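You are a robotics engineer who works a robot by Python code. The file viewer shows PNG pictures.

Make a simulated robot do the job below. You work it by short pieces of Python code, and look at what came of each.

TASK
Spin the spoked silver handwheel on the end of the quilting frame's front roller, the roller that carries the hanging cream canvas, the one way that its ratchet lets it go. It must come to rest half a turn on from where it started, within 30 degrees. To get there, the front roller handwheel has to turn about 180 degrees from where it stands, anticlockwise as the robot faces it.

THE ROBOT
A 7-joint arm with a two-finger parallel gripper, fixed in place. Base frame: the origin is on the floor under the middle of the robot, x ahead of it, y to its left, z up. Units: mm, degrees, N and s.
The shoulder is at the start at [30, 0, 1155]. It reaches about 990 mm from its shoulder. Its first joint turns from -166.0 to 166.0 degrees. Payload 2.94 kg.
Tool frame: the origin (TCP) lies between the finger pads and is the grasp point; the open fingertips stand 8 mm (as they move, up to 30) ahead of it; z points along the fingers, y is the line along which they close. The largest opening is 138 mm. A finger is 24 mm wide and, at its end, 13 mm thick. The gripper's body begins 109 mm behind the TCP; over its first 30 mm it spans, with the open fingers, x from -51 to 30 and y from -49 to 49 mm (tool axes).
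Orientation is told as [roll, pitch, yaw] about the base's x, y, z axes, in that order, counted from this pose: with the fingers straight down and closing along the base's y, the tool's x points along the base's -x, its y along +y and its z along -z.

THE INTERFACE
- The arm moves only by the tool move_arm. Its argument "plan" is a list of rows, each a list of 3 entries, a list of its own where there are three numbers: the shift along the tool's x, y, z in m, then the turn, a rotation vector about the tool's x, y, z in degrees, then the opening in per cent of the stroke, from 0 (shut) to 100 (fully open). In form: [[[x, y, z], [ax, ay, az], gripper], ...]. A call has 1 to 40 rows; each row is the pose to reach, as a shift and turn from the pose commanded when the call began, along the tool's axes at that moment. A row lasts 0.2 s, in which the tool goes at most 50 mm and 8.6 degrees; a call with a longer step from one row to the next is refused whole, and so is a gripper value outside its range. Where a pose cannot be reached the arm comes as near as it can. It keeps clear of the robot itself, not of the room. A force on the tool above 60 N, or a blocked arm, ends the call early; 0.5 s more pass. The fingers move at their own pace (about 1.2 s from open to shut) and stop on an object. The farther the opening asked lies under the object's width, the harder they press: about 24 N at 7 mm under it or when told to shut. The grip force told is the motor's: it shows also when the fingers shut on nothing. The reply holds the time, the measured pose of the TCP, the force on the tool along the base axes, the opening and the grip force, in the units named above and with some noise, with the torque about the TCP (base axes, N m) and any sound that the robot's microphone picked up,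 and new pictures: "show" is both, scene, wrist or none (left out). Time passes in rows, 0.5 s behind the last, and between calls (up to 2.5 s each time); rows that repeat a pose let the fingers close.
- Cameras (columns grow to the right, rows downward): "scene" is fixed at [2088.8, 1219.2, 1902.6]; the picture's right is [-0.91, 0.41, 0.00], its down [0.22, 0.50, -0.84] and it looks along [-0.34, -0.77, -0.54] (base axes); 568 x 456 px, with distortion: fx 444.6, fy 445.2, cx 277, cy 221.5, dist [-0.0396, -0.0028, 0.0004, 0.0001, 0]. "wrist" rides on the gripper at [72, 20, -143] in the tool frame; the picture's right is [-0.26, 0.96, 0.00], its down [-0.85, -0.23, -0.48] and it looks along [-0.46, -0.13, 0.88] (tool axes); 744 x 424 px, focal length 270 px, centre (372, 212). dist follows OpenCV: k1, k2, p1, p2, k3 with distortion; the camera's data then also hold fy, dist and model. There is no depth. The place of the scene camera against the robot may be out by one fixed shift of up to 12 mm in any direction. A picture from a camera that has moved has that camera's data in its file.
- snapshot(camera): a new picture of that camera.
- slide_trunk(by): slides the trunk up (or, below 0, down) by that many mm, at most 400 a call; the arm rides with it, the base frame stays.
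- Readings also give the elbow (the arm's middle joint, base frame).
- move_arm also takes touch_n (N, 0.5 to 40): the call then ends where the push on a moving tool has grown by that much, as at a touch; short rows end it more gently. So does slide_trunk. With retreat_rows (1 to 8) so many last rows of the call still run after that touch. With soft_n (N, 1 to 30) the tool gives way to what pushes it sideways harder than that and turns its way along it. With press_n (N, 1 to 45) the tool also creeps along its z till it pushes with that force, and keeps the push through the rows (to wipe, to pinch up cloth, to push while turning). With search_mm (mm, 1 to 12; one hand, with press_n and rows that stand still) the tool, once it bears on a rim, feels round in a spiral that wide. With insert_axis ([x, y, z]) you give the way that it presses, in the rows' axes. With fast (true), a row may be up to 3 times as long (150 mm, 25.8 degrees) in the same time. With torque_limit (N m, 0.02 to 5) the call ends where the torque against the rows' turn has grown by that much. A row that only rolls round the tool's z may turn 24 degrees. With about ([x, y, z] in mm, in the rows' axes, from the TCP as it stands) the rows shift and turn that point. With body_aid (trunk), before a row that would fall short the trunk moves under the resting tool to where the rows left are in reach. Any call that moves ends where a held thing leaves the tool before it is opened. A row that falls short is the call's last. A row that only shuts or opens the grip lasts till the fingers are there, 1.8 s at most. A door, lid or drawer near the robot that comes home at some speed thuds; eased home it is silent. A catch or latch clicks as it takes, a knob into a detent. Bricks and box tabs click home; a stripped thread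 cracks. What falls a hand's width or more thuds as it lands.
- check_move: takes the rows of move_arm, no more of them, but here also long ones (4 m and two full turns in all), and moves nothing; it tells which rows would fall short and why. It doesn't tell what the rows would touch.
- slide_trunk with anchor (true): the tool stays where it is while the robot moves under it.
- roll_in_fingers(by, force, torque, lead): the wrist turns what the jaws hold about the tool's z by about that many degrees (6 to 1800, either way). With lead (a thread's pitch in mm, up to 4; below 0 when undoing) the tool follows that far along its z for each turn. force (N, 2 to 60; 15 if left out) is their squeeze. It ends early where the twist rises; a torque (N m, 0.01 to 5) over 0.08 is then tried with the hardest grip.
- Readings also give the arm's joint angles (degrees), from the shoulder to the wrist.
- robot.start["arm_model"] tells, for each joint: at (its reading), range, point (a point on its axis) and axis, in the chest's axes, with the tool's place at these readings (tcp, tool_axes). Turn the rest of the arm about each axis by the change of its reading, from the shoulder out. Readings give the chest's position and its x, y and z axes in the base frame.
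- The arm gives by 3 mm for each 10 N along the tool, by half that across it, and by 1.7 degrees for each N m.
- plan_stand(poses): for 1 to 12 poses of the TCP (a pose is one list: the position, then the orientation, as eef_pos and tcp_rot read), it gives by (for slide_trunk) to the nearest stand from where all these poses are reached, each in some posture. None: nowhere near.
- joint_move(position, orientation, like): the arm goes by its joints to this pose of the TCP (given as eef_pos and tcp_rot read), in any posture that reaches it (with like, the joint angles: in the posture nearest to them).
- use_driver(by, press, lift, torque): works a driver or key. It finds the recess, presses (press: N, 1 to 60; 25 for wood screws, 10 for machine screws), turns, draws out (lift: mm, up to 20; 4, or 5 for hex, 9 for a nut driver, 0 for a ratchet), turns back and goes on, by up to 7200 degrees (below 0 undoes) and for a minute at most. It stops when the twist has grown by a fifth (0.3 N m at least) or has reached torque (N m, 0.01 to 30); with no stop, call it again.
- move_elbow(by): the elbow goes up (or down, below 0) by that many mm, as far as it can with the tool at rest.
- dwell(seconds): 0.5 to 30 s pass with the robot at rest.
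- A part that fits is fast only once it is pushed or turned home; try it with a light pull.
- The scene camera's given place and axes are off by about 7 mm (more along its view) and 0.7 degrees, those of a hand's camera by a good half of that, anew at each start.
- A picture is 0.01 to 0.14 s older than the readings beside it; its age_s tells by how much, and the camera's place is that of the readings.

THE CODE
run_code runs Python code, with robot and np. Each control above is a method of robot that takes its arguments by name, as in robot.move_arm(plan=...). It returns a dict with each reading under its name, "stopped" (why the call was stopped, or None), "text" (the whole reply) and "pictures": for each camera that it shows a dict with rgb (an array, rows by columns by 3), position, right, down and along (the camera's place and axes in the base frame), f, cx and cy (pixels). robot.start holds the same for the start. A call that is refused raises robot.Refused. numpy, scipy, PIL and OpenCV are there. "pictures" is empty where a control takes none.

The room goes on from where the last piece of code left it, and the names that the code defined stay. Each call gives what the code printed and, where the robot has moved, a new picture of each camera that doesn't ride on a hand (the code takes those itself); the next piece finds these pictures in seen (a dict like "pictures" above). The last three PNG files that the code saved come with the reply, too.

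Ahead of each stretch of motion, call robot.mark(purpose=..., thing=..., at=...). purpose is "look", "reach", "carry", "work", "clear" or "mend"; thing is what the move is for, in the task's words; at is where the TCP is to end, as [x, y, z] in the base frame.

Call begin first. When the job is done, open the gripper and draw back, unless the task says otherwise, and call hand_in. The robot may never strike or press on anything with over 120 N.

Request:
begin()

```text
The code runs in /workdir/runs/start0.
time_s: 0.0
eef_pos: [509.3, -40.2, 1155.2]
tcp_rot: [0.0, 0.0, 0.0]
ft_force: [0.4, -0.1, -0.5]
wrist_torque: [0.02, 0.01, 0.01]
grip_width: 137.7
grip_force: 0.0
joint angles: [-4.1, 16.8, -11.3, 89.3, 3.4, 74.3, -7.6]
elbow: [168.6, 3.7, 1490.1]
trunk travel left (down, up): [-375.0, 79.0]
chest position: [-1.2, -0.8, 1155.5]
chest axes: [[1.0, -0.0004, 0.0], [0.0004, 1.0, 0.0], [0.0, 0.0, 1.0]]
at 0 s; pictures: scene
```

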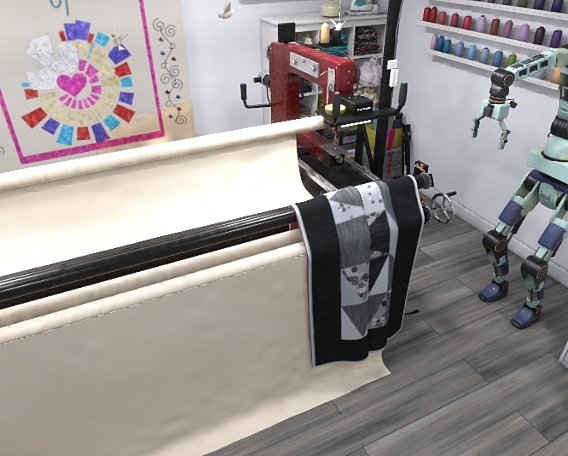

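```python
from PIL import Image
import json
print({k:v for k,v in robot.start.items() if k not in('pictures','text')})
s=robot.snapshot(camera='scene'); w=robot.snapshot(camera='wrist')
print(s['text']); print(w['text'])
S=s['pictures']['scene']; W=w['pictures']['wrist']
print({k:v for k,v in S.items() if k!='rgb'}); print({k:v for k,v in W.items() if k!='rgb'})
Image.fromarray(S['rgb']).crop((380,130,500,250)).resize((960,960),Image.LANCZOS).save('s.png')
Image.fromarray(W['rgb']).resize((1488,848),Image.LANCZOS).save('w.png')
```

```text
{'stopped': None, 'time_s': 0.0, 'eef_pos': [509.3, -40.2, 1155.2], 'tcp_rot': [0.0, 0.0, 0.0], 'ft_force': [0.4, -0.1, -0.5], 'wrist_torque': [0.02, 0.01, 0.01], 'grip_width': 137.7, 'grip_force': 0.0, 'joint angles': [-4.1, 16.8, -11.3, 89.3, 3.4, 74.3, -7.6], 'elbow': [168.6, 3.7, 1490.1], 'trunk travel left (down, up)': [-375.0, 79.0], 'chest position': [-1.2, -0.8, 1155.5], 'chest axes': [[1.0, -0.0004, 0.0], [0.0004, 1.0, 0.0], [0.0, 0.0, 1.0]], 'arm_model': {'at': [-4.14, 16.75, -11.32, 89.33, 3.37, 74.26, -7.6], 'range': [[-164.0, 164.0], [-84.0, 118.0], [-147.0, 147.0], [2.0, 147.0], [-164.0, 164.0], [-115.0, 115.0], [-172.0, 172.0]], 'point': [[30.0, 0.0, -140.0], [30.0, 0.0, 0.0], [61.1, 2.2, 103.4], [166.0, 3.1, 335.1], [282.3, -10.4, 337.5], [509.4, -40.8, 272.9], [509.3, -40.8, 202.9]], 'axis': [[0.0, 0.0, -1.0], [-0.0721, 0.9974, 0.0], [0.2875, 0.0208, 0.9576], [0.1167, 0.9916, -0.0566], [0.954, -0.1277, -0.2714], [0.1327, 0.9912, 0.0], [-0.0001, 0.0, -1.0]], 'slides': [False, False, False, False, False, False, False], 'tcp': [509.3, -40.8, 0.9], 'tool_axes': [[-1.0, 0.0004, 0.0001], [0.0004, 1.0, 0.0], [-0.0001, 0.0, -1.0]]}}
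taken
taken
{'position': array([2088.8, 1219.2, 1902.6]), 'right': array([-0.9116,  0.411 ,  0.    ]), 'down': array([ 0.2235,  0.4958, -0.8392]), 'along': array([-0.3449, -0.7651, -0.5438]), 'f': 444.6, 'cx': 277.0, 'cy': 221.5, 'fy': 445.2, 'dist': array([-0.0396, -0.0028,  0.0004,  0.0001,  0.    ]), 'model': 'radial', 'age_s': 0.092}
{'position': array([ 437.7,  -20.7, 1297.4]), 'right': array([2.631e-01, 9.648e-01, 3.000e-04]), 'down': array([ 0.8484, -0.2315,  0.476 ]), 'along': array([ 0.4593, -0.1251, -0.8794]), 'f': 269.6, 'cx': 372.0, 'cy': 212.0, 'age_s': 0.024}
at 0 s; pictures: s.png, w.png
```

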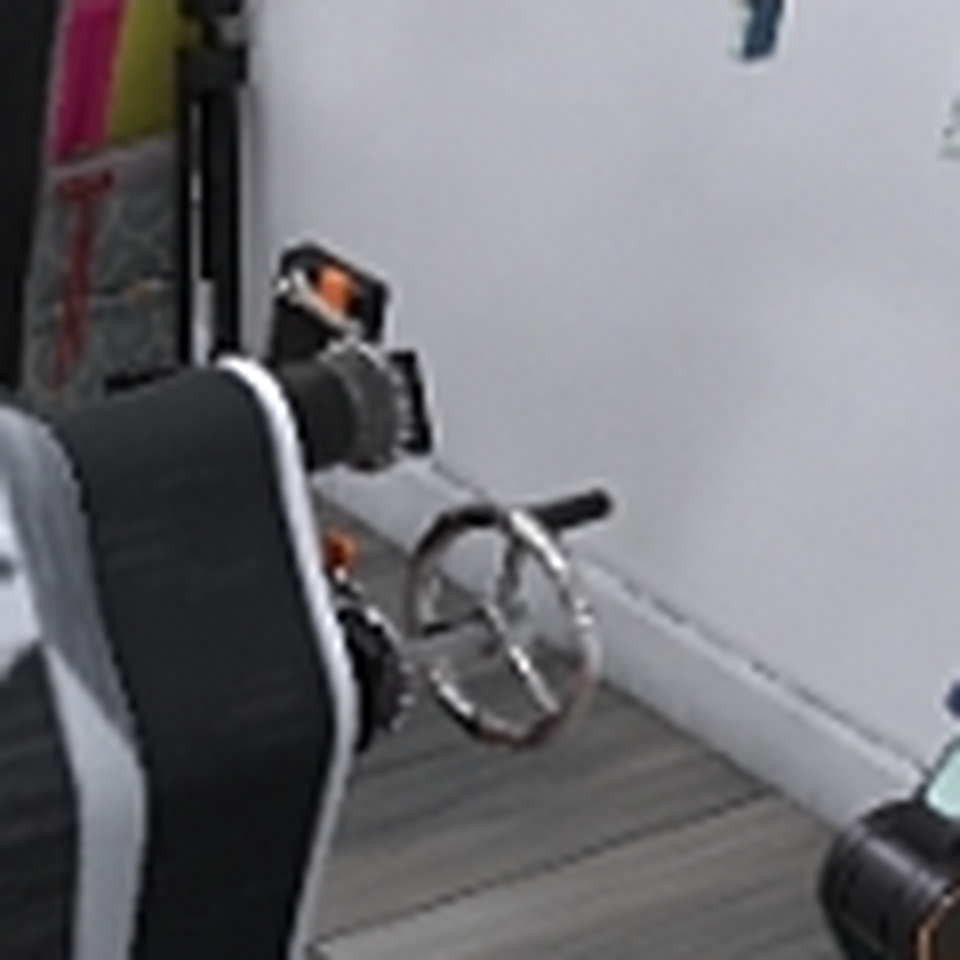

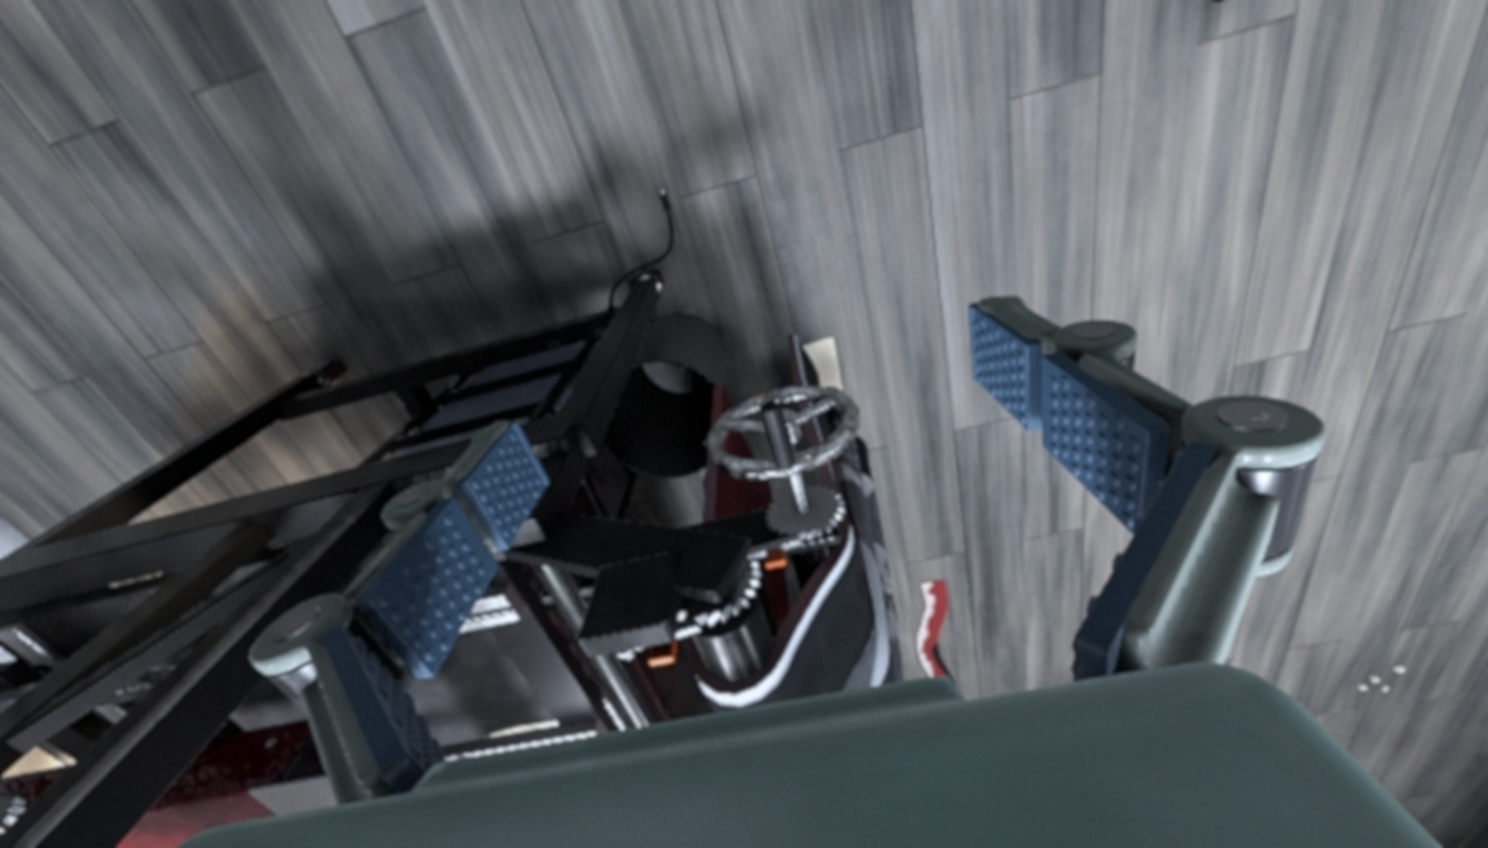

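```python
import cv2
from scipy.spatial.transform import Rotation as Rot
def avg(cam,n=8):
    ps=[robot.snapshot(camera=cam)['pictures'][cam] for i in range(n)]
    P=dict(ps[0]); P['rgb']=np.mean([p['rgb'].astype(float) for p in ps],0).round().astype(np.uint8)
    for k in('position','right','down','along'): P[k]=np.mean([p[k] for p in ps],0)
    return P
S0=avg('scene'); W0=avg('wrist')
def crop(P,box,sc,name,gam=1.0):
    a=(255*(P['rgb']/255.)**gam).astype(np.uint8)
    im=Image.fromarray(a).crop(box).resize(((box[2]-box[0])*sc,(box[3]-box[1])*sc),Image.BICUBIC); im.save(name); return im
crop(S0,(405,170,475,240),14,'s.png',0.8)
crop(W0,(335,175,455,295),8,'w.png',0.7)
def ray(P,u,v):
    x=(u-P['cx'])/P['f']; y=(v-P['cy'])/P.get('fy',P['f'])
    if 'dist' in P:
        K=np.array([[P['f'],0,P['cx']],[0,P['fy'],P['cy']],[0,0,1]])
        x,y=cv2.undistortPoints(np.array([[[u,v]]],float),K,np.array(P['dist']))[0,0]
    d=x*np.array(P['right'])+y*np.array(P['down'])+np.array(P['along']); return np.array(P['position'],float),d/np.linalg.norm(d)
def proj(P,X):
    X=np.atleast_2d(X)-P['position']; z=X@P['along']; x=X@P['right']/z; y=X@P['down']/z
    if 'dist' in P:
        k1,k2,p1,p2,k3=P['dist']; r2=x*x+y*y; f=1+k1*r2+k2*r2**2+k3*r2**3
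        x,y=x*f+2*p1*x*y+p2*(r2+2*x*x), y*f+p1*(r2+2*y*y)+2*p2*x*y
    return np.c_[P['cx']+P['f']*x,P['cy']+P.get('fy',P['f'])*y]
def tri(rs):
    A=0;b=0
    for o,d in rs:
        M=np.eye(3)-np.outer(d,d);A=A+M;b=b+M@o
    X=np.linalg.solve(A,b); return X,[np.linalg.norm(np.cross(X-o,d)) for o,d in rs]
print(tri([ray(S0,380+503/8-.5,130+625/8-.5),ray(W0,783/2-.5,432/2-.5)]))
print(tri([ray(S0,380+603/8-.5,130+503/8-.5),ray(W0,773/2-.5,408/2-.5)]))
```

```text
(array([685.43193698, -50.94620611, 854.55389011]), [np.float64(0.2878421865701737), np.float64(0.28784218657019667)])
(array([626.9603359 , -50.57613967, 920.10933066]), [np.float64(1.5796081558039639), np.float64(1.5796081558041861)])
at 0 s; pictures: s.png, w.png
```

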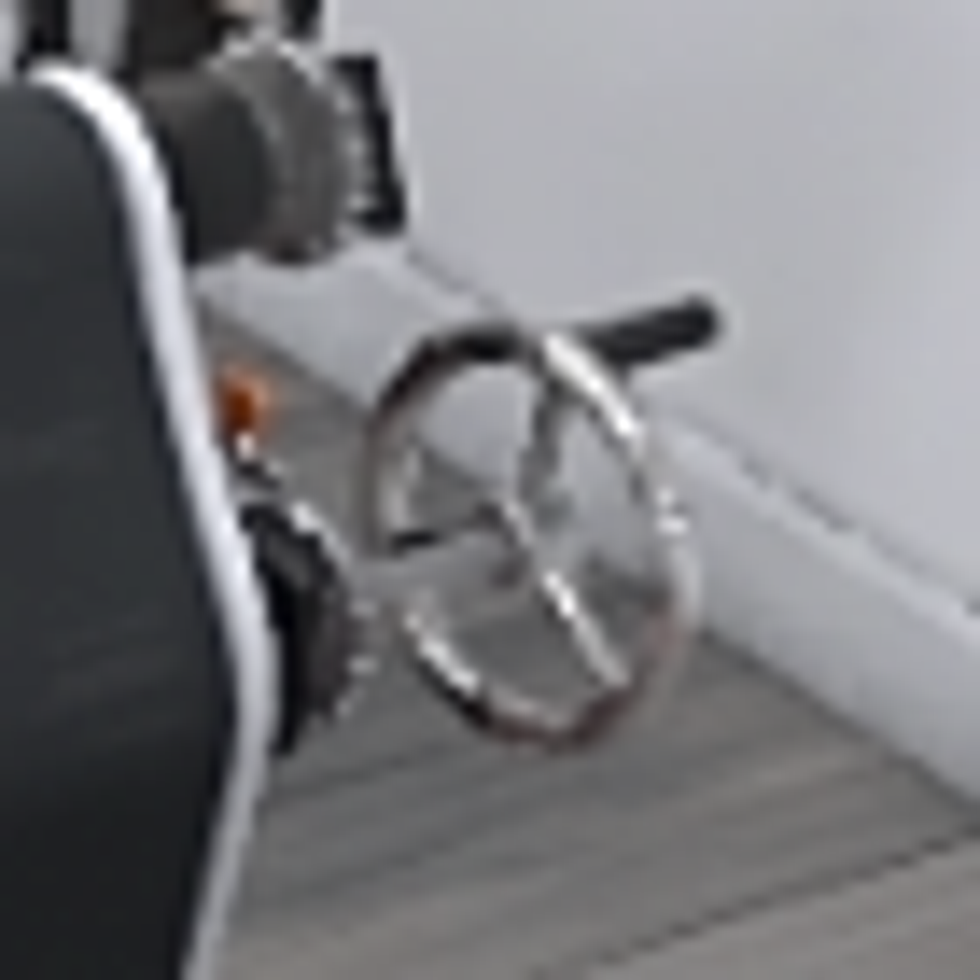

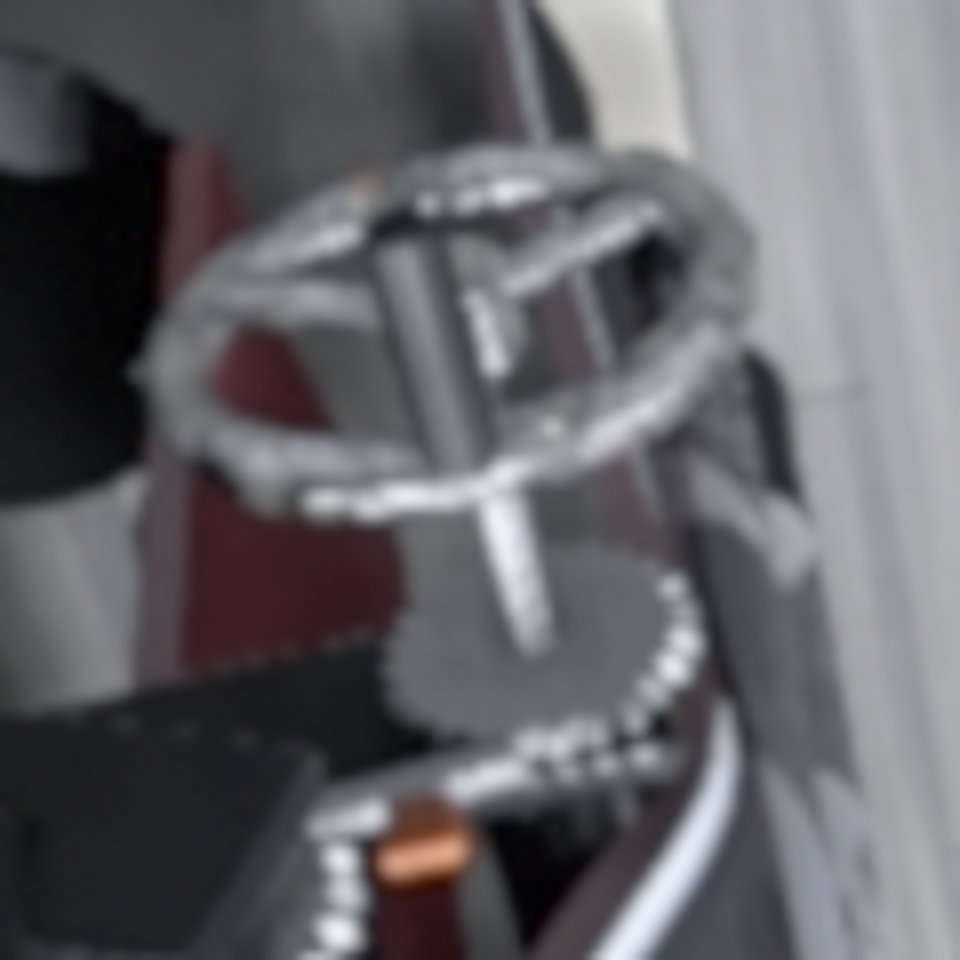

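```python
from scipy.optimize import least_squares
wp=np.array([(180,380),(215,290),(300,235),(400,195),(500,175),(620,175),(700,215),(725,280),(690,350),(600,420),(480,470),(350,480),(240,455)])/8+[335,175]-np.array(.5)
sp=np.array([(385,480),(400,400),(450,350),(500,340),(570,365),(630,430),(672,520),(680,600),(650,680),(570,735),(490,720),(430,650)])/14+[405,170]-np.array(.5)
def frame(yaw,pit):
    a=np.array([np.cos(yaw)*np.cos(pit),np.sin(yaw)*np.cos(pit),np.sin(pit)]); l=np.array([-np.sin(yaw),np.cos(yaw),0]); u=np.cross(a,l); return a,l,u
def circ(p,n=720):
    a,l,u=frame(p[4],p[5]); t=np.linspace(0,2*np.pi,n)
    return p[:3]+p[3]*(np.outer(np.cos(t),u)+np.outer(np.sin(t),l))
def dcurve(q,pts):
    out=[]
    for x in pts:
        i=np.argmin(np.linalg.norm(q-x,axis=1)); j=i+1 if i+1<len(q) else i-1
        t=q[j]-q[i]; t/=np.linalg.norm(t); out.append((t[0]*(x-q[i])[1]-t[1]*(x-q[i])[0])*(1 if j>i else -1))
    return np.array(out)
def res(p):
    c=circ(p); return np.r_[dcurve(proj(W0,c),wp),dcurve(proj(S0,c),sp),p[5]*100]
r=least_squares(res,[685,-51,854,70,0,0],x_scale=[1,1,1,1,.01,.01],diff_step=None); print(r.x[:4],np.degrees(r.x[4:]),np.round(r.fun,2))
def wq(u,v): return ray(W0,u/8+335-.5,v/8+175-.5)
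def sq(u,v): return ray(S0,u/14+405-.5,v/14+170-.5)
print('tip',tri([wq(410,240),sq(705,318)]))
print('base',tri([wq(462,462),sq(555,358)]))
print('shaft at ratchet',tri([wq(535,645),sq(330,590)]))
print('pawl',tri([wq(424,850),sq(235,400)]))
# axis direction from the long roller in the scene
crop(S0,(0,100,568,456),2,'s.png',1)
```

```text
[683.37685848 -52.1080228  849.84022361  66.86397186] [-0.40882063 -0.31608554] [-0.87  0.66  0.14  0.12  0.13  0.56 -0.13 -0.42 -0.15  0.31  0.93  0.12
 -0.67 -0.21 -0.6  -0.36 -0.14 -0.02  0.09 -0.16 -0.18  0.46  0.43 -0.34
 -0.11 -0.55]
tip (array([627.67238783, -50.88039683, 921.244759  ]), [np.float64(1.0929763940315247), np.float64(1.0929763940313526)])
base (array([684.66952789, -54.53441198, 916.47779014]), [np.float64(2.664339206797186), np.float64(2.664339206797402)])
shaft at ratchet (array([775.1234651 , -48.81015663, 859.30123289]), [np.float64(3.608153591723577), np.float64(3.608153591723864)])
pawl (array([790.16524919, -86.38666451, 910.68118953]), [np.float64(0.051029831403398056), np.float64(0.05102983140344965)])
at 0 s; pictures: s.png
```

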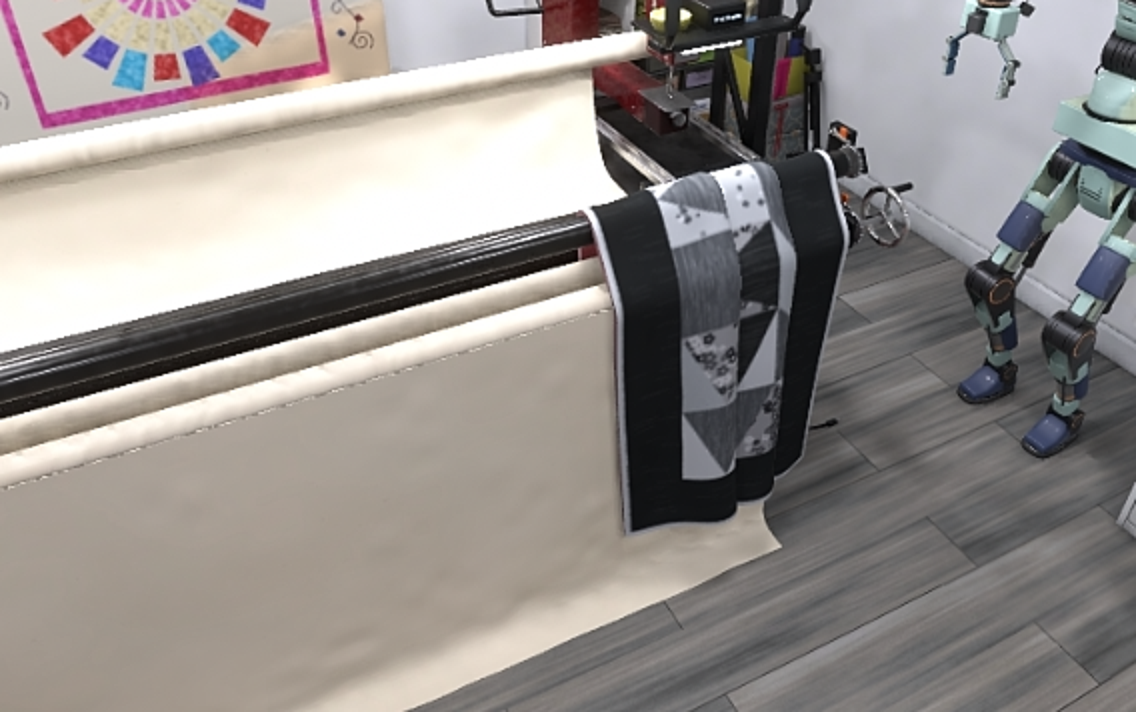

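```python
from scipy.spatial.transform import Slerp
R0=np.diag([-1.,1,-1])
def Rof(rpy): return Rot.from_euler('xyz',rpy,degrees=True).as_matrix()@R0
def rpy(R): return Rot.from_matrix(R@R0.T).as_euler('xyz',degrees=True)
def Rx(d): return Rot.from_euler('x',d,degrees=True).as_matrix()
Rh=Rof([0,-90,0]); print(Rh.round(2))
cmdp=np.array(robot.start['eef_pos']); cmdR=Rof(robot.start['tcp_rot'])
def rows(poses,p0=None,Rs=None):
    p0=cmdp if p0 is None else p0; Rs=cmdR if Rs is None else Rs
    return [[(Rs.T@(p-p0)/1000).tolist(),Rot.from_matrix(Rs.T@R).as_rotvec(degrees=True).tolist(),float(g)] for p,R,g in poses]
C=np.array([683,-52,851.]); 
def approach(roll,xpre,n=18):
    Rg=Rx(roll)@Rh; sl=Slerp([0,1],Rot.from_matrix([cmdR,Rg]))
    P1=np.array([xpre,-52,918.]); Pc=np.array([545,-48,950.]); out=[]
    for i in range(1,n+1):
        t=i/n; s=0.5*t+0.5*(3*t*t-2*t**3)
        out.append(((1-s)**2*cmdp+2*s*(1-s)*Pc+s*s*P1,sl(s).as_matrix(),100+(42-100)*s))
    return out
for roll in (30,45,60,90):
    A=approach(roll,585); Rg=A[-1][1]; G=np.array([638,-52,918.])
    T=[(G,Rg,42)]+[(C+Rx(-a)@(G-C),Rx(-a)@Rg,42) for a in np.arange(15,181,15)]
    T.append((T[-1][0]-[60,0,0],T[-1][1],42))
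    c=robot.check_move(plan=rows(A+T)); print(roll,c)
```

```text
[[-0.  0.  1.]
 [ 0.  1.  0.]
 [-1.  0. -0.]]
30 {'stopped': None, 'text': 'every row is in reach', 'every row is in reach': '', 'pictures': {}}
45 {'stopped': None, 'text': 'would fall short: row 21, 22, 23, 24, 25, 26, 27, 28, 29, 30, 31, 32 (row 21: joint 5, 7 at its end (1 is at the shoulder); short by 10.0 mm and 8.0 degrees; another posture of the arm reaches the last pose; with body_aid the robot looks for a place from which the rows are in reach)', 'would fall short': 'row 21, 22, 23, 24, 25, 26, 27, 28, 29, 30, 31, 32 (row 21: joint 5, 7 at its end (1 is at the shoulder); short by 10.0 mm and 8.0 degrees; another posture of the arm reaches the last pose; with body_aid the robot looks for a place from which the rows are in reach)', 'pictures': {}}
60 {'stopped': None, 'text': 'would fall short: row 22, 23, 24, 25, 26, 27, 28, 29, 30, 31, 32 (row 22: joint 5, 7 at its end (1 is at the shoulder); short by 14.0 mm and 12.0 degrees; another posture of the arm reaches the last pose; with body_aid the robot looks for a place from which the rows are in reach)', 'would fall short': 'row 22, 23, 24, 25, 26, 27, 28, 29, 30, 31, 32 (row 22: joint 5, 7 at its end (1 is at the shoulder); short by 14.0 mm and 12.0 degrees; another posture of the arm reaches the last pose; with body_aid the robot looks for a place from which the rows are in reach)', 'pictures': {}}
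90 {'stopped': None, 'text': 'would fall short: row 24, 25, 26, 27, 28, 29, 30, 31, 32 (row 24: joint 5, 7 at its end (1 is at the shoulder); short by 17.0 mm and 15.0 degrees; another posture of the arm reaches the last pose; with body_aid the robot looks for a place from which the rows are in reach)', 'would fall short': 'row 24, 25, 26, 27, 28, 29, 30, 31, 32 (row 24: joint 5, 7 at its end (1 is at the shoulder); short by 17.0 mm and 15.0 degrees; another posture of the arm reaches the last pose; with body_aid the robot looks for a place from which the rows are in reach)', 'pictures': {}}
at 0 s; pictures: scene
```

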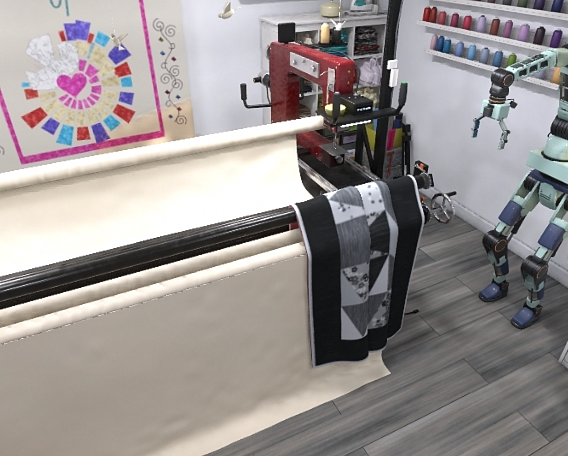

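```python
M=robot.start['arm_model']; q0=np.array(M['at']); rng=np.array(M['range']); PT=np.array(M['point']); AX=np.array(M['axis']); AX/=np.linalg.norm(AX,axis=1)[:,None]
chest=np.array(robot.start['chest position'])
def fk(q,full=False):
    R=np.eye(3); t=np.zeros(3); ax=[];pt=[]
    for i in range(7):
        ax.append(R@AX[i]); pt.append(R@PT[i]+t+chest)
        Ri=Rot.from_rotvec(AX[i]*np.radians(q[i]-q0[i])).as_matrix()
        t=t+R@(PT[i]-Ri@PT[i]); R=R@Ri
    p=R@np.array(M['tcp'])+t+chest; Rt=R@np.array(M['tool_axes']).T
    return (p,Rt,np.array(ax),np.array(pt)) if full else (p,Rt)
def ik(q,p,R,it=40):
    q=q.copy()
    for _ in range(it):
        pp,RR,ax,pt=fk(q,True)
        J=np.r_[np.cross(ax,pp-pt).T/300,ax.T]
        e=np.r_[(p-pp)/300,Rot.from_matrix(R@RR.T).as_rotvec()]
        if np.linalg.norm(e)<1e-4: break
        q+=np.degrees(J.T@np.linalg.solve(J@J.T+2e-3*np.eye(6),e))
    return q
np.set_printoptions(suppress=True,linewidth=160,precision=1)
for roll in (30,60):
    A=approach(roll,585); Rg=A[-1][1]
    T=[(G,Rg,42)]+[(C+Rx(-a)@(G-C),Rx(-a)@Rg,42) for a in np.arange(15,181,15)]
    q=q0.copy(); print(roll)
    for i,(p,R,g) in enumerate(A+T):
        q=ik(q,p,R); print(i+1,q,fk(q,True)[3][3],fk(q,True)[3][5])
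```

```text
30
1 [ -3.9  15.7 -11.3  93.2   4.4  68.7  -7.6] [ 158.6    1.4 1493.1] [ 498.2  -44.2 1413.8]
2 [ -3.5  14.3 -11.3  98.    5.9  61.9  -8.1] [ 150.5   -0.2 1496.1] [ 484.2  -49.  1396.5]
3 [ -2.7  13.  -11.2 103.4   8.   53.9  -9.3] [ 142.6   -2.  1498.8] [ 467.9  -54.1 1375.4]
4 [ -1.7  12.  -10.8 109.1  11.4  44.9 -11.6] [ 136.4   -4.1 1500.8] [ 449.7  -59.4 1350.7]
5 [  0.2  11.4  -9.8 115.   16.9  35.1 -16.2] [ 133.    -7.  1501.8] [ 430.2  -64.5 1322.6]
6 [  4.   11.6  -6.7 120.7  27.   24.9 -25.5] [ 133.9  -12.2 1501.4] [ 410.3  -68.9 1291.4]
7 [ 14.5  12.8   3.5 126.1  47.5  14.8 -46. ] [ 138.9  -27.  1499. ] [ 390.6  -72.6 1257.6]
8 [  36.2   16.9   26.4  130.9  110.8    7.3 -111.4] [ 145.8  -67.7 1491.1] [ 371.8  -75.3 1221.7]
9 [  16.7   19.3    3.9  134.8  138.8   22.1 -136.4] [ 174.1  -41.9 1484.1] [ 354.8  -76.7 1184.4]
10 [  12.6   24.4   -1.2  137.6  149.8   35.6 -145.8] [ 204.4  -41.  1469.1] [ 340.1  -76.9 1146.6]
11 [  11.8   30.7   -2.5  139.1  155.6   48.8 -150.5] [ 237.3  -45.7 1447.6] [ 328.1  -75.8 1109.1]
12 [  11.9   37.5   -2.3  139.4  159.3   61.2 -153.1] [ 269.6  -52.9 1420.3] [ 319.1  -73.7 1072.7]
13 [  12.3   44.2   -1.5  138.6  161.8   72.3 -154.6] [ 298.   -60.6 1389.6] [ 312.9  -70.7 1038.3]
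14 [  12.8   50.5   -0.4  136.9  163.6   81.8 -155.5] [ 320.8  -67.7 1358.1] [ 309.5  -67.1 1006.6]
15 [  13.3   56.     0.7  134.7  164.9   89.5 -156. ] [ 337.9  -73.6 1328.6] [308.3 -63.1 978.3]
16 [  13.7   60.6    1.8  132.2  165.8   95.6 -156.3] [ 350.   -78.  1302.6] [309.  -59.  953.8]
17 [  14.    64.3    2.7  129.9  166.4  100.3 -156.4] [ 358.3  -81.1 1281.1] [310.8 -55.2 933.6]
18 [  14.1   67.     3.4  127.8  166.8  103.7 -156.4] [ 363.6  -83.1 1264.6] [313.  -52.  917.9]
19 [  13.4   66.4    4.6  119.7  168.4   95.1 -155.3] [ 363.5  -77.8 1268.7] [366.  -52.  917.9]
20 [   7.7   66.6    1.9  119.8  173.    96.2 -167.5] [ 369.8  -45.9 1267.1] [366.  -34.7 915.6]
21 [   2.1   67.7   -0.9  119.2  177.6   97.  -179.5] [ 374.6  -13.8 1260.5] [366.  -18.5 908.9]
22 [  -3.4   69.6   -3.8  118.1  182.1   97.5 -191.2] [ 377.7   17.6 1249.1] [366.   -4.6 898.3]
23 [  -8.5   72.2   -6.8  116.3  186.4   97.6 -202.6] [ 378.7   47.4 1233.4] [366.    6.  884.4]
24 [ -13.2   75.3  -10.   114.2  190.6   97.4 -213.8] [ 377.5   74.9 1214.2] [366.   12.7 868.2]
25 [ -17.4   78.9  -13.3  111.8  194.5   96.8 -224.7] [ 374.4   99.2 1192.3] [366.   14.9 850.9]
26 [ -21.1   82.7  -16.8  109.4  198.2   95.9 -235.5] [ 369.5  119.8 1168.6] [366.   12.7 833.6]
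27 [ -24.2   86.7  -20.4  107.   201.6   94.7 -246.2] [ 363.2  136.5 1144. ] [366.    6.  817.4]
28 [ -26.9   90.8  -24.2  104.8  204.7   93.4 -256.7] [ 355.8  149.4 1119.6] [366.   -4.7 803.6]
29 [ -29.2   94.7  -28.   103.   207.6   92.  -267.1] [ 347.8  158.8 1096.1] [366.  -18.6 792.9]
30 [ -31.1   98.4  -32.   101.7  210.3   90.5 -277.4] [ 339.5  165.5 1074.2] [366.  -34.7 786.2]
31 [ -32.8  101.9  -36.   101.   212.7   89.  -287.5] [ 330.9  170.3 1054.2] [366.  -52.1 784. ]
60
1 [ -3.5  15.9 -11.4  92.9   5.2  69.1  -7.6] [ 159.8    0.5 1492.6] [ 499.2  -47.7 1413.8]
2 [ -2.6  14.8 -11.4  97.4   7.8  62.8  -8.2] [ 153.1   -2.  1495.1] [ 486.3  -56.6 1396.4]
3 [ -1.3  13.7 -11.3 102.5  11.4  55.5  -9.6] [ 146.8   -4.9 1497.3] [ 470.8  -66.2 1375.1]
4 [  0.5  12.9 -10.9 107.9  16.5  47.4 -12.6] [ 142.    -8.3 1498.9] [ 453.4  -76.1 1350.1]
5 [  3.2  12.6  -9.6 113.5  24.3  38.8 -18.3] [ 139.9  -12.8 1499.5] [ 434.5  -85.5 1321.6]
6 [  7.7  13.   -6.5 119.1  36.7  30.3 -28.8] [ 141.5  -19.9 1498.6] [ 414.8  -93.7 1289.8]
7 [ 15.5  14.4   0.3 124.3  57.   23.1 -47.6] [ 147.   -33.4 1495.7] [ 395.  -100.3 1255.4]
8 [ 26.1  17.3  10.4 128.9  88.9  19.5 -79. ] [ 156.4  -56.4 1489.3] [ 375.9 -104.7 1218.8]
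9 [  30.2   21.5   13.7  132.8  120.6   24.4 -110. ] [ 173.4  -75.7 1478.4] [ 358.4 -106.8 1180.9]
10 [  27.5   26.4    9.8  135.6  136.4   35.6 -123.9] [ 200.   -83.6 1463.1] [ 343.  -106.3 1142.5]
11 [  26.4   32.4    8.2  137.2  144.7   47.6 -130.7] [ 229.2  -94.9 1441.4] [ 330.3 -103.4 1104.7]
12 [  26.2   39.     8.1  137.7  149.7   59.1 -134.4] [ 257.6 -108.3 1414.1] [ 320.6  -98.4 1068.2]
13 [  26.5   45.6    8.8  137.2  153.    69.5 -136.5] [ 282.7 -121.3 1383.1] [ 313.9  -91.7 1034. ]
14 [  26.7   51.9   10.   135.8  155.1   78.5 -137.8] [ 303.  -132.4 1351.1] [ 310.   -83.7 1002.8]
15 [  27.    57.5   11.3  133.9  156.5   85.9 -138.4] [ 318.4 -140.9 1320.7] [308.6 -75.2 975.3]
16 [  27.1   62.2   12.6  131.8  157.4   91.9 -138.7] [ 329.5 -146.6 1293.7] [309.1 -66.6 951.8]
17 [  27.2   66.1   13.8  129.6  158.1   96.6 -138.7] [ 337.2 -150.2 1271.2] [310.8 -58.7 932.6]
18 [  27.2   69.    14.7  127.8  158.5  100.  -138.7] [ 342.2 -152.2 1253.8] [313.  -52.  917.9]
19 [  25.9   68.5   16.6  119.7  161.    91.9 -137. ] [ 345.1 -143.9 1256.8] [366.  -52.  917.9]
20 [  20.2   68.2   13.8  119.8  165.3   93.9 -149.3] [ 356.8 -113.1 1258.4] [366.  -34.6 915.6]
21 [  14.5   68.7   10.9  119.2  169.6   95.6 -161.4] [ 367.   -81.7 1254.9] [366.  -18.5 908.9]
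22 [   8.9   70.     7.7  118.   173.8   97.  -173.1] [ 375.2  -50.5 1246.9] [366.   -4.6 898.3]
23 [   3.6   71.9    4.4  116.3  177.8   98.  -184.5] [ 381.1  -20.2 1234.8] [366.    6.  884.4]
24 [  -1.4   74.4    0.8  114.2  181.6   98.6 -195.6] [ 384.6    8.3 1219.4] [366.   12.7 868.2]
25 [  -5.9   77.3   -2.9  111.8  185.3   98.8 -206.3] [ 385.8   34.3 1201.5] [366.   15.  850.9]
26 [  -9.9   80.4   -6.9  109.4  188.8   98.6 -216.8] [ 384.8   57.3 1181.9] [366.   12.7 833.6]
27 [ -13.5   83.7  -10.9  107.   192.1   98.  -227.2] [ 381.9   77.  1161.5] [366.    6.  817.4]
28 [ -16.5   87.   -15.2  104.8  195.3   97.3 -237.3] [ 377.7   93.3 1141.1] [366.   -4.7 803.5]
29 [ -19.2   90.3  -19.5  103.   198.3   96.3 -247.4] [ 372.4  106.7 1121.5] [366.  -18.6 792.9]
30 [ -21.6   93.4  -23.9  101.7  201.1   95.3 -257.3] [ 366.5  117.7 1103.2] [366.  -34.7 786.2]
31 [ -23.7   96.2  -28.4  101.   203.7   94.1 -267.2] [ 360.1  126.9 1086.7] [366.  -52.1 783.9]
at 0 s; pictures: none, as the robot has not moved
```

```python
for roll in (45,60):
    Rg=Rx(roll)@Rh
    q1=ik(np.array([-4,66,-11,128,0,-103,roll-5.]),np.array([585,-52,918.]),Rg,100); print(roll,q1)
    A=[]
    n=20
    for i in range(1,n+1):
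        t=i/n; s=0.5*t+0.5*(3*t*t-2*t**3); q=q0+(q1-q0)*s; p,R,ax,pt=fk(q,True); A.append((p,R,100-58*s))
        if roll==60: print(p,rpy(R),R[:,2].round(2),pt[3],pt[5])
    T=[(G,Rg,42)]+[(C+Rx(-a)@(G-C),Rx(-a)@Rg,42) for a in np.arange(15,181,15)]
    T.append((T[-1][0]-[60,0,0],T[-1][1],42))
    q=q1.copy()
    for p,R,g in T:
        q=ik(q,p,R); print('   ',q)
    print(robot.check_move(plan=rows(A+T))['text'])
```

```text
45 [   1.3   67.5   -7.8  127.8   -4.4 -105.6   51. ]
    [  0.9  66.6  -7.4 119.8  -3.9 -96.6  51.4]
    [ -4.8  67.4 -10.1 119.8   0.9 -96.8  39.4]
    [-10.4  69.  -12.7 119.3   5.7 -96.6  27.5]
    [-15.7  71.5 -15.3 118.1  10.4 -96.1  15.9]
    [-20.5  74.7 -18.  116.4  15.  -95.3   4.3]
    [-24.9  78.4 -20.7 114.2  19.3 -94.2  -7. ]
    [-28.7  82.6 -23.5 111.8  23.3 -92.8 -18.3]
    [-32.   87.  -26.4 109.4  27.1 -91.2 -29.4]
    [-34.7  91.6 -29.5 107.   30.5 -89.5 -40.5]
    [-36.9  96.1 -32.6 104.8  33.5 -87.7 -51.5]
    [-38.7 100.6 -35.9 103.1  36.3 -85.9 -62.4]
    [-40.2 104.8 -39.4 101.8  38.7 -84.1 -73.1]
    [-41.5 108.7 -42.9 101.1  40.9 -82.3 -83.7]
    [-44.7 109.6 -38.  109.4  44.5 -89.4 -81.1]
every row is in reach
60 [   1.3   67.5   -7.8  127.8   -4.4 -105.6   66. ]
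[ 525.4  -46.  1137.9] [-0.7 -2.6 -2.1] [ 0. -0. -1.] [ 173.2    2.6 1487. ] [ 513.4  -42.  1409.6]
[ 545.6  -51.4 1115.8] [-1.4 -5.8 -4.7] [ 0.1 -0.  -1. ] [ 183.5    2.9 1482.4] [ 518.9  -42.5 1386.4]
[ 567.6  -57.6 1091.1] [-1.8 -9.6 -7.5] [ 0.2 -0.1 -1. ] [ 195.4    3.1 1476.5] [ 523.7  -43.3 1359.1]
[ 590.4  -64.4 1064.7] [ -1.7 -14.  -10.7] [ 0.2 -0.1 -1. ] [ 208.5    3.2 1469.3] [ 527.3  -44.2 1328.5]
[ 612.7  -71.2 1037.6] [ -1.  -18.8 -14.1] [ 0.3 -0.1 -0.9] [ 222.5    3.2 1460.9] [ 528.9  -45.3 1295.1]
[ 633.5  -77.7 1011. ] [  0.5 -23.8 -17.8] [ 0.4 -0.1 -0.9] [ 237.1    3.  1451.1] [ 528.1  -46.5 1259.7]
[651.8 -83.3 985.6] [  3.2 -29.  -22. ] [ 0.5 -0.1 -0.9] [ 252.     2.6 1440. ] [ 524.3  -47.8 1223.2]
[666.9 -87.6 962.3] [  7.  -33.9 -26.9] [ 0.6 -0.1 -0.8] [ 266.8    2.  1427.8] [ 517.5  -49.1 1186.3]
[678.1 -90.4 941.9] [ 12.4 -38.5 -32.6] [ 0.6 -0.1 -0.8] [ 281.3    1.2 1414.4] [ 507.4  -50.4 1149.9]
[684.9 -91.3 924.7] [ 19.2 -42.3 -39.2] [ 0.7 -0.1 -0.7] [ 295.3    0.2 1400. ] [ 494.4  -51.6 1114.7]
[687.3 -90.4 911.2] [ 27.6 -45.1 -46.7] [ 0.8 -0.1 -0.6] [ 308.4   -1.  1384.9] [ 478.6  -52.7 1081.5]
[685.2 -87.9 901.5] [ 37.  -46.6 -54.7] [ 0.8 -0.1 -0.6] [ 320.5   -2.3 1369.4] [ 460.5  -53.4 1050.8]
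[679.1 -84.  895.4] [ 46.8 -46.8 -62.8] [ 0.9 -0.1 -0.5] [ 331.4   -3.8 1353.5] [ 440.8  -54.  1023. ]
[669.5 -79.2 892.8] [ 56.2 -45.7 -70.1] [ 0.9 -0.1 -0.4] [ 341.1   -5.3 1337.8] [420.1 -54.2 998.5]
[657.  -73.9 893.1] [ 64.7 -43.7 -76.2] [ 0.9 -0.1 -0.3] [ 349.6   -6.8 1322.4] [399.1 -54.2 977.4]
[642.5 -68.5 896. ] [ 72.  -41.  -81.1] [ 1.  -0.1 -0.2] [ 356.8   -8.3 1307.7] [378.5 -54.  959.6]
[627.1 -63.4 900.6] [ 78.1 -38.1 -84.7] [ 1.  -0.  -0.2] [ 362.8   -9.7 1294. ] [359.  -53.6 945. ]
[611.8 -58.8 906.4] [ 83.  -35.1 -87.2] [ 1.  -0.  -0.1] [ 367.6  -11.  1281.7] [341.2 -53.1 933.5]
[597.4 -55.  912.4] [ 87.  -32.3 -88.9] [ 1. -0. -0.] [ 371.3  -12.2 1271. ] [325.7 -52.5 924.6]
[585. -52. 918.] [ 90. -30. -90.] [ 1. -0. -0.] [ 374.1  -13.1 1262.3] [313.  -52.  918.1]
    [  0.9  66.6  -7.4 119.8  -3.9 -96.6  66.4]
    [ -4.8  67.4 -10.1 119.8   0.9 -96.8  54.4]
    [-10.4  69.  -12.7 119.3   5.7 -96.6  42.5]
    [-15.7  71.5 -15.3 118.1  10.4 -96.1  30.9]
    [-20.5  74.7 -18.  116.4  15.  -95.3  19.3]
    [-24.9  78.4 -20.7 114.2  19.3 -94.2   8. ]
    [-28.7  82.6 -23.5 111.8  23.3 -92.8  -3.3]
    [-32.   87.  -26.4 109.4  27.1 -91.2 -14.4]
    [-34.7  91.6 -29.5 107.   30.5 -89.5 -25.5]
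    [-36.9  96.1 -32.6 104.8  33.5 -87.7 -36.5]
    [-38.7 100.6 -35.9 103.1  36.3 -85.9 -47.4]
    [-40.2 104.8 -39.4 101.8  38.7 -84.1 -58.1]
    [-41.5 108.7 -42.9 101.1  40.9 -82.3 -68.7]
    [-44.7 109.6 -38.  109.4  44.5 -89.4 -66.1]
every row is in reach
at 0 s; pictures: scene
```

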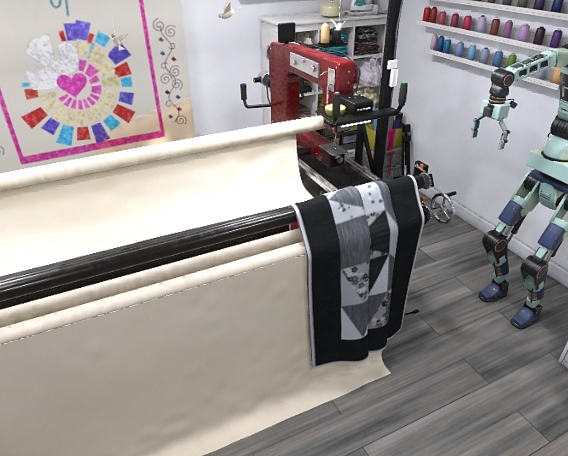

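```python
def approach2(roll,xpre=580,n=18,dy=0):
    Rg=Rx(roll)@Rh; P1=np.array([xpre,-52,918.]); Pc=np.array([535,-48,960.])
    q1=ik(np.array([-4,66,-11,128,0,-103,roll-5.]),P1,Rg,100); q=q0.copy(); out=[]; qs=[]
    for i in range(1,n+1):
        t=i/n; s=0.5*t+0.5*(3*t*t-2*t**3); p=(1-s)**2*cmdp+2*s*(1-s)*Pc+s*s*P1
        ql=q0+(q1-q0)*s
        def f(v):
            qq=ql.copy(); qq[[1,3,5]]=v; pp,R=fk(qq)
            return [pp[0]-p[0],pp[2]-p[2],5*(np.degrees(np.arctan2(R[0,2],-R[2,2]))-90*s)]
        v=least_squares(f,q[[1,3,5]]).x; q=ql.copy(); q[[1,3,5]]=v; pp,R=fk(q)
        R=Rot.from_euler('z',dy*np.sin(np.pi*s),degrees=True).as_matrix()@R
        out.append((pp,R,100-58*s)); qs.append(q)
    out[-1]=(P1,Rg,42)
    return out,qs
for roll in (0,20):
  for dy in (-6,-3,0,3,6):
    A,qs=approach2(roll,dy=dy); Rg=A[-1][1]
    T=[(G,Rg,42)]+[(C+Rx(-a)@(G-C),Rx(-a)@Rg,42) for a in np.arange(15,196,15)]
    T.append((T[-1][0]-[60,0,0],T[-1][1],42))
    print(roll,dy,robot.check_move(plan=rows(A+T))['text'][:170])
A,qs=approach2(0)
for (p,R,g),q in zip(A,qs): print(p,np.round(R[:,2]*100),q)
```

```text
0 -6 would fall short: row 32, 33 (row 32: joint 2, 5 at its end (1 is at the shoulder); short by 2.0 mm and 51.0 degrees; another posture of the arm reaches the last pose; wi
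0 -3 would fall short: row 32, 33 (row 32: joint 2, 5 at its end (1 is at the shoulder); short by 2.0 mm and 51.0 degrees; another posture of the arm reaches the last pose; wi
0 0 would fall short: row 32, 33 (row 32: joint 2, 5 at its end (1 is at the shoulder); short by 2.0 mm and 51.0 degrees; another posture of the arm reaches the last pose; wi
0 3 would fall short: row 32, 33 (row 32: joint 2, 5 at its end (1 is at the shoulder); short by 2.0 mm and 51.0 degrees; another posture of the arm reaches the last pose; wi
0 6 would fall short: row 32, 33 (row 32: joint 2, 5 at its end (1 is at the shoulder); short by 2.0 mm and 51.0 degrees; another posture of the arm reaches the last pose; wi
20 -6 every row is in reach
20 -3 every row is in reach
20 0 every row is in reach
20 3 every row is in reach
20 6 every row is in reach
[ 511.   -45.4 1142.8] [   5.   -1. -100.] [ -4.   15.5 -11.2  93.4   3.1  68.5  -7.2]
[ 513.1  -49.8 1127.6] [ 11.  -2. -99.] [ -3.7  13.9 -11.1  98.3   2.8  61.4  -6.6]
[ 515.8  -54.6 1110.4] [ 19.  -3. -98.] [ -3.5  12.3 -10.9 103.9   2.4  53.1  -6. ]
[ 518.8  -59.4 1091.8] [ 27.  -4. -96.] [ -3.2  10.9 -10.7 109.9   2.   43.5  -5.2]
[ 522.3  -64.2 1072.5] [ 36.  -6. -93.] [ -2.9  10.1 -10.5 116.1   1.5  32.7  -4.4]
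[ 526.2  -68.6 1053. ] [ 45.  -8. -89.] [ -2.5  10.1 -10.3 122.1   1.1  21.   -3.6]
[ 530.5  -72.4 1033.8] [ 54. -10. -84.] [ -2.2  11.1 -10.1 127.8   0.5   8.2  -2.7]
[ 535.   -75.3 1015.5] [ 62. -12. -77.] [ -1.8  13.5  -9.8 132.8   0.   -5.3  -1.7]
[539.8 -77.1 998.3] [ 70. -13. -70.] [ -1.4  17.5  -9.6 136.9  -0.5 -19.5  -0.8]
[544.8 -77.5 982.6] [ 77. -13. -62.] [ -1.1  22.9  -9.3 139.8  -1.1 -34.    0.1]
[549.9 -76.1 968.6] [ 84. -13. -53.] [ -0.7  29.4  -9.1 141.4  -1.6 -48.1   1.1]
[555.  -73.3 956.3] [ 89. -11. -45.] [ -0.3  36.5  -8.9 141.6  -2.1 -61.4   2. ]
[560.1 -69.5 945.9] [ 93. -10. -36.] [  0.   43.7  -8.7 140.7  -2.6 -73.3   2.8]
[564.9 -65.2 937.3] [ 96.  -7. -27.] [  0.3  50.3  -8.4 138.8  -3.1 -83.4   3.6]
[569.4 -61.  930.3] [ 98.  -5. -19.] [  0.6  56.1  -8.3 136.3  -3.5 -91.6   4.4]
[573.6 -57.3 924.9] [ 99.  -3. -11.] [  0.9  60.9  -8.1 133.6  -3.9 -98.1   5. ]
[577.1 -54.3 920.9] [100.  -1.  -5.] [   1.1   64.7   -8.   130.9   -4.2 -102.9    5.6]
[580. -52. 918.] [100.   0.  -0.] [   1.3   67.6   -7.8  128.5   -4.4 -106.4    6. ]
at 0 s; pictures: scene
```

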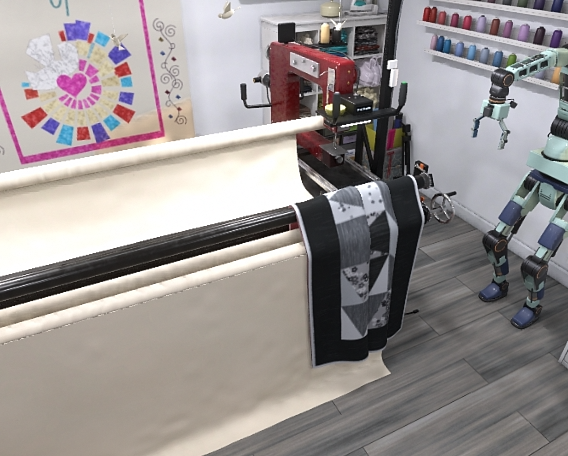

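```python
for roll in (30,45,60):
  for dy in (-6,0,6):
    A,qs=approach2(roll,dy=dy); Rg=A[-1][1]
    T=[(G,Rg,42)]+[(C+Rx(-a)@(G-C),Rx(-a)@Rg,42) for a in np.arange(15,226,15)]
    print(roll,dy,robot.check_move(plan=rows(A+T))['text'][:170])
A,qs=approach2(40,n=18)
prev=(cmdp,cmdR)
for (p,R,g),q in zip(A,qs):
    print(p,q,round(np.linalg.norm(p-prev[0]),1),round(np.degrees(Rot.from_matrix(R@prev[1].T).magnitude()),1)); prev=(p,R)
```

```text
30 -6 would fall short: row 33, 34 (row 33: joint 2, 5 at its end (1 is at the shoulder); short by 2.0 mm and 54.0 degrees; another posture of the arm reaches the last pose; wi
30 0 would fall short: row 33, 34 (row 33: joint 2, 5 at its end (1 is at the shoulder); short by 2.0 mm and 54.0 degrees; another posture of the arm reaches the last pose; wi
30 6 would fall short: row 33, 34 (row 33: joint 2, 5 at its end (1 is at the shoulder); short by 2.0 mm and 54.0 degrees; another posture of the arm reaches the last pose; wi
45 -6 every row is in reach
45 0 every row is in reach
45 6 every row is in reach
60 -6 every row is in reach
60 0 every row is in reach
60 6 every row is in reach
[ 511.   -45.4 1142.8] [ -4.   15.5 -11.2  93.4   3.1  68.5  -5.9] 13.6 3.5
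[ 513.1  -49.8 1127.6] [ -3.7  13.9 -11.1  98.3   2.8  61.4  -3.7] 15.9 4.4
[ 515.8  -54.6 1110.4] [ -3.5  12.3 -10.9 103.9   2.4  53.1  -1.1] 18.0 5.1
[ 518.8  -59.4 1091.8] [ -3.2  10.9 -10.7 109.9   2.   43.5   1.7] 19.5 5.7
[ 522.3  -64.2 1072.5] [ -2.9  10.1 -10.5 116.1   1.5  32.7   4.9] 20.2 6.2
[ 526.2  -68.6 1053. ] [ -2.5  10.1 -10.3 122.1   1.1  21.    8.3] 20.4 6.6
[ 530.5  -72.4 1033.8] [ -2.2  11.1 -10.1 127.8   0.5   8.2  11.8] 20.0 6.8
[ 535.   -75.3 1015.5] [ -1.8  13.5  -9.8 132.8   0.   -5.3  15.5] 19.1 6.8
[539.8 -77.1 998.3] [ -1.4  17.5  -9.6 136.9  -0.5 -19.5  19.2] 17.9 6.8
[544.8 -77.5 982.6] [ -1.1  22.9  -9.3 139.8  -1.1 -34.   22.9] 16.5 6.7
[549.9 -76.1 968.6] [ -0.7  29.4  -9.1 141.4  -1.6 -48.1  26.6] 15.0 6.6
[555.  -73.3 956.3] [ -0.3  36.5  -8.9 141.6  -2.1 -61.4  30.1] 13.6 6.5
[560.1 -69.4 945.9] [  0.   43.7  -8.7 140.7  -2.6 -73.3  33.5] 12.2 6.3
[564.9 -65.2 937.3] [  0.3  50.3  -8.4 138.8  -3.1 -83.4  36.7] 10.8 6.0
[569.4 -61.  930.3] [  0.6  56.1  -8.3 136.3  -3.5 -91.6  39.6] 9.3 5.6
[573.6 -57.3 924.9] [  0.9  60.9  -8.1 133.6  -3.9 -98.1  42.1] 7.7 5.1
[577.1 -54.3 920.9] [   1.1   64.7   -8.   130.9   -4.2 -102.9   44.3] 6.2 4.3
[580. -52. 918.] [   1.3   67.6   -7.8  128.5   -4.4 -106.4   46. ] 4.7 3.5
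at 0 s; pictures: scene
```

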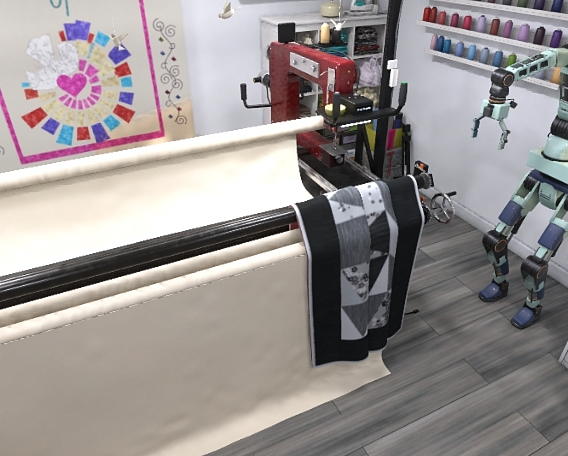

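```python
A,qs=approach2(35,n=18)
def show(r): print(r['text'])
robot.mark(purpose='reach',thing='handle of the front roller handwheel',at=[580,-52,918])
r=robot.move_arm(plan=rows(A)); show(r)
cmdp,cmdR=A[-1][0].copy(),A[-1][1].copy()
W1=avg('wrist'); S1=avg('scene')
print({k:v for k,v in W1.items() if k!='rgb'})
Image.fromarray(W1['rgb']).resize((1488,848),Image.LANCZOS).save('w.png')
crop(S1,(400,130,530,260),7,'s.png',0.8)
```

```text
time_s: 4.1
eef_pos: [579.0, -53.2, 920.3]
tcp_rot: [90.6, -54.8, -90.6]
ft_force: [0.0, -0.2, 0.8]
wrist_torque: [0.06, 0.01, -0.01]
grip_width: 58.4
grip_force: 0.0
joint angles: [16.8, 67.2, 5.4, 128.8, -14.9, -104.4, 26.2]
elbow: [360.8, -102.0, 1263.5]
joints allow a turn about the tool's z of: [220.0, -290.0]
trunk travel left (down, up): [-375.0, 79.0]
chest position: [-1.2, -0.8, 1155.5]
chest axes: [[1.0, 0.0, 0.0], [0.0, 1.0, 0.0], [0.0, 0.0, 1.0]]
{'position': array([436.6,   6.8, 869.7]), 'right': array([0. , 0.6, 0.8]), 'down': array([-0.5, -0.7,  0.6]), 'along': array([ 0.9, -0.4,  0.3]), 'f': 269.6, 'cx': 372.0, 'cy': 212.0, 'age_s': 0.039}
at 4 s; pictures: scene, w.png, s.png
```

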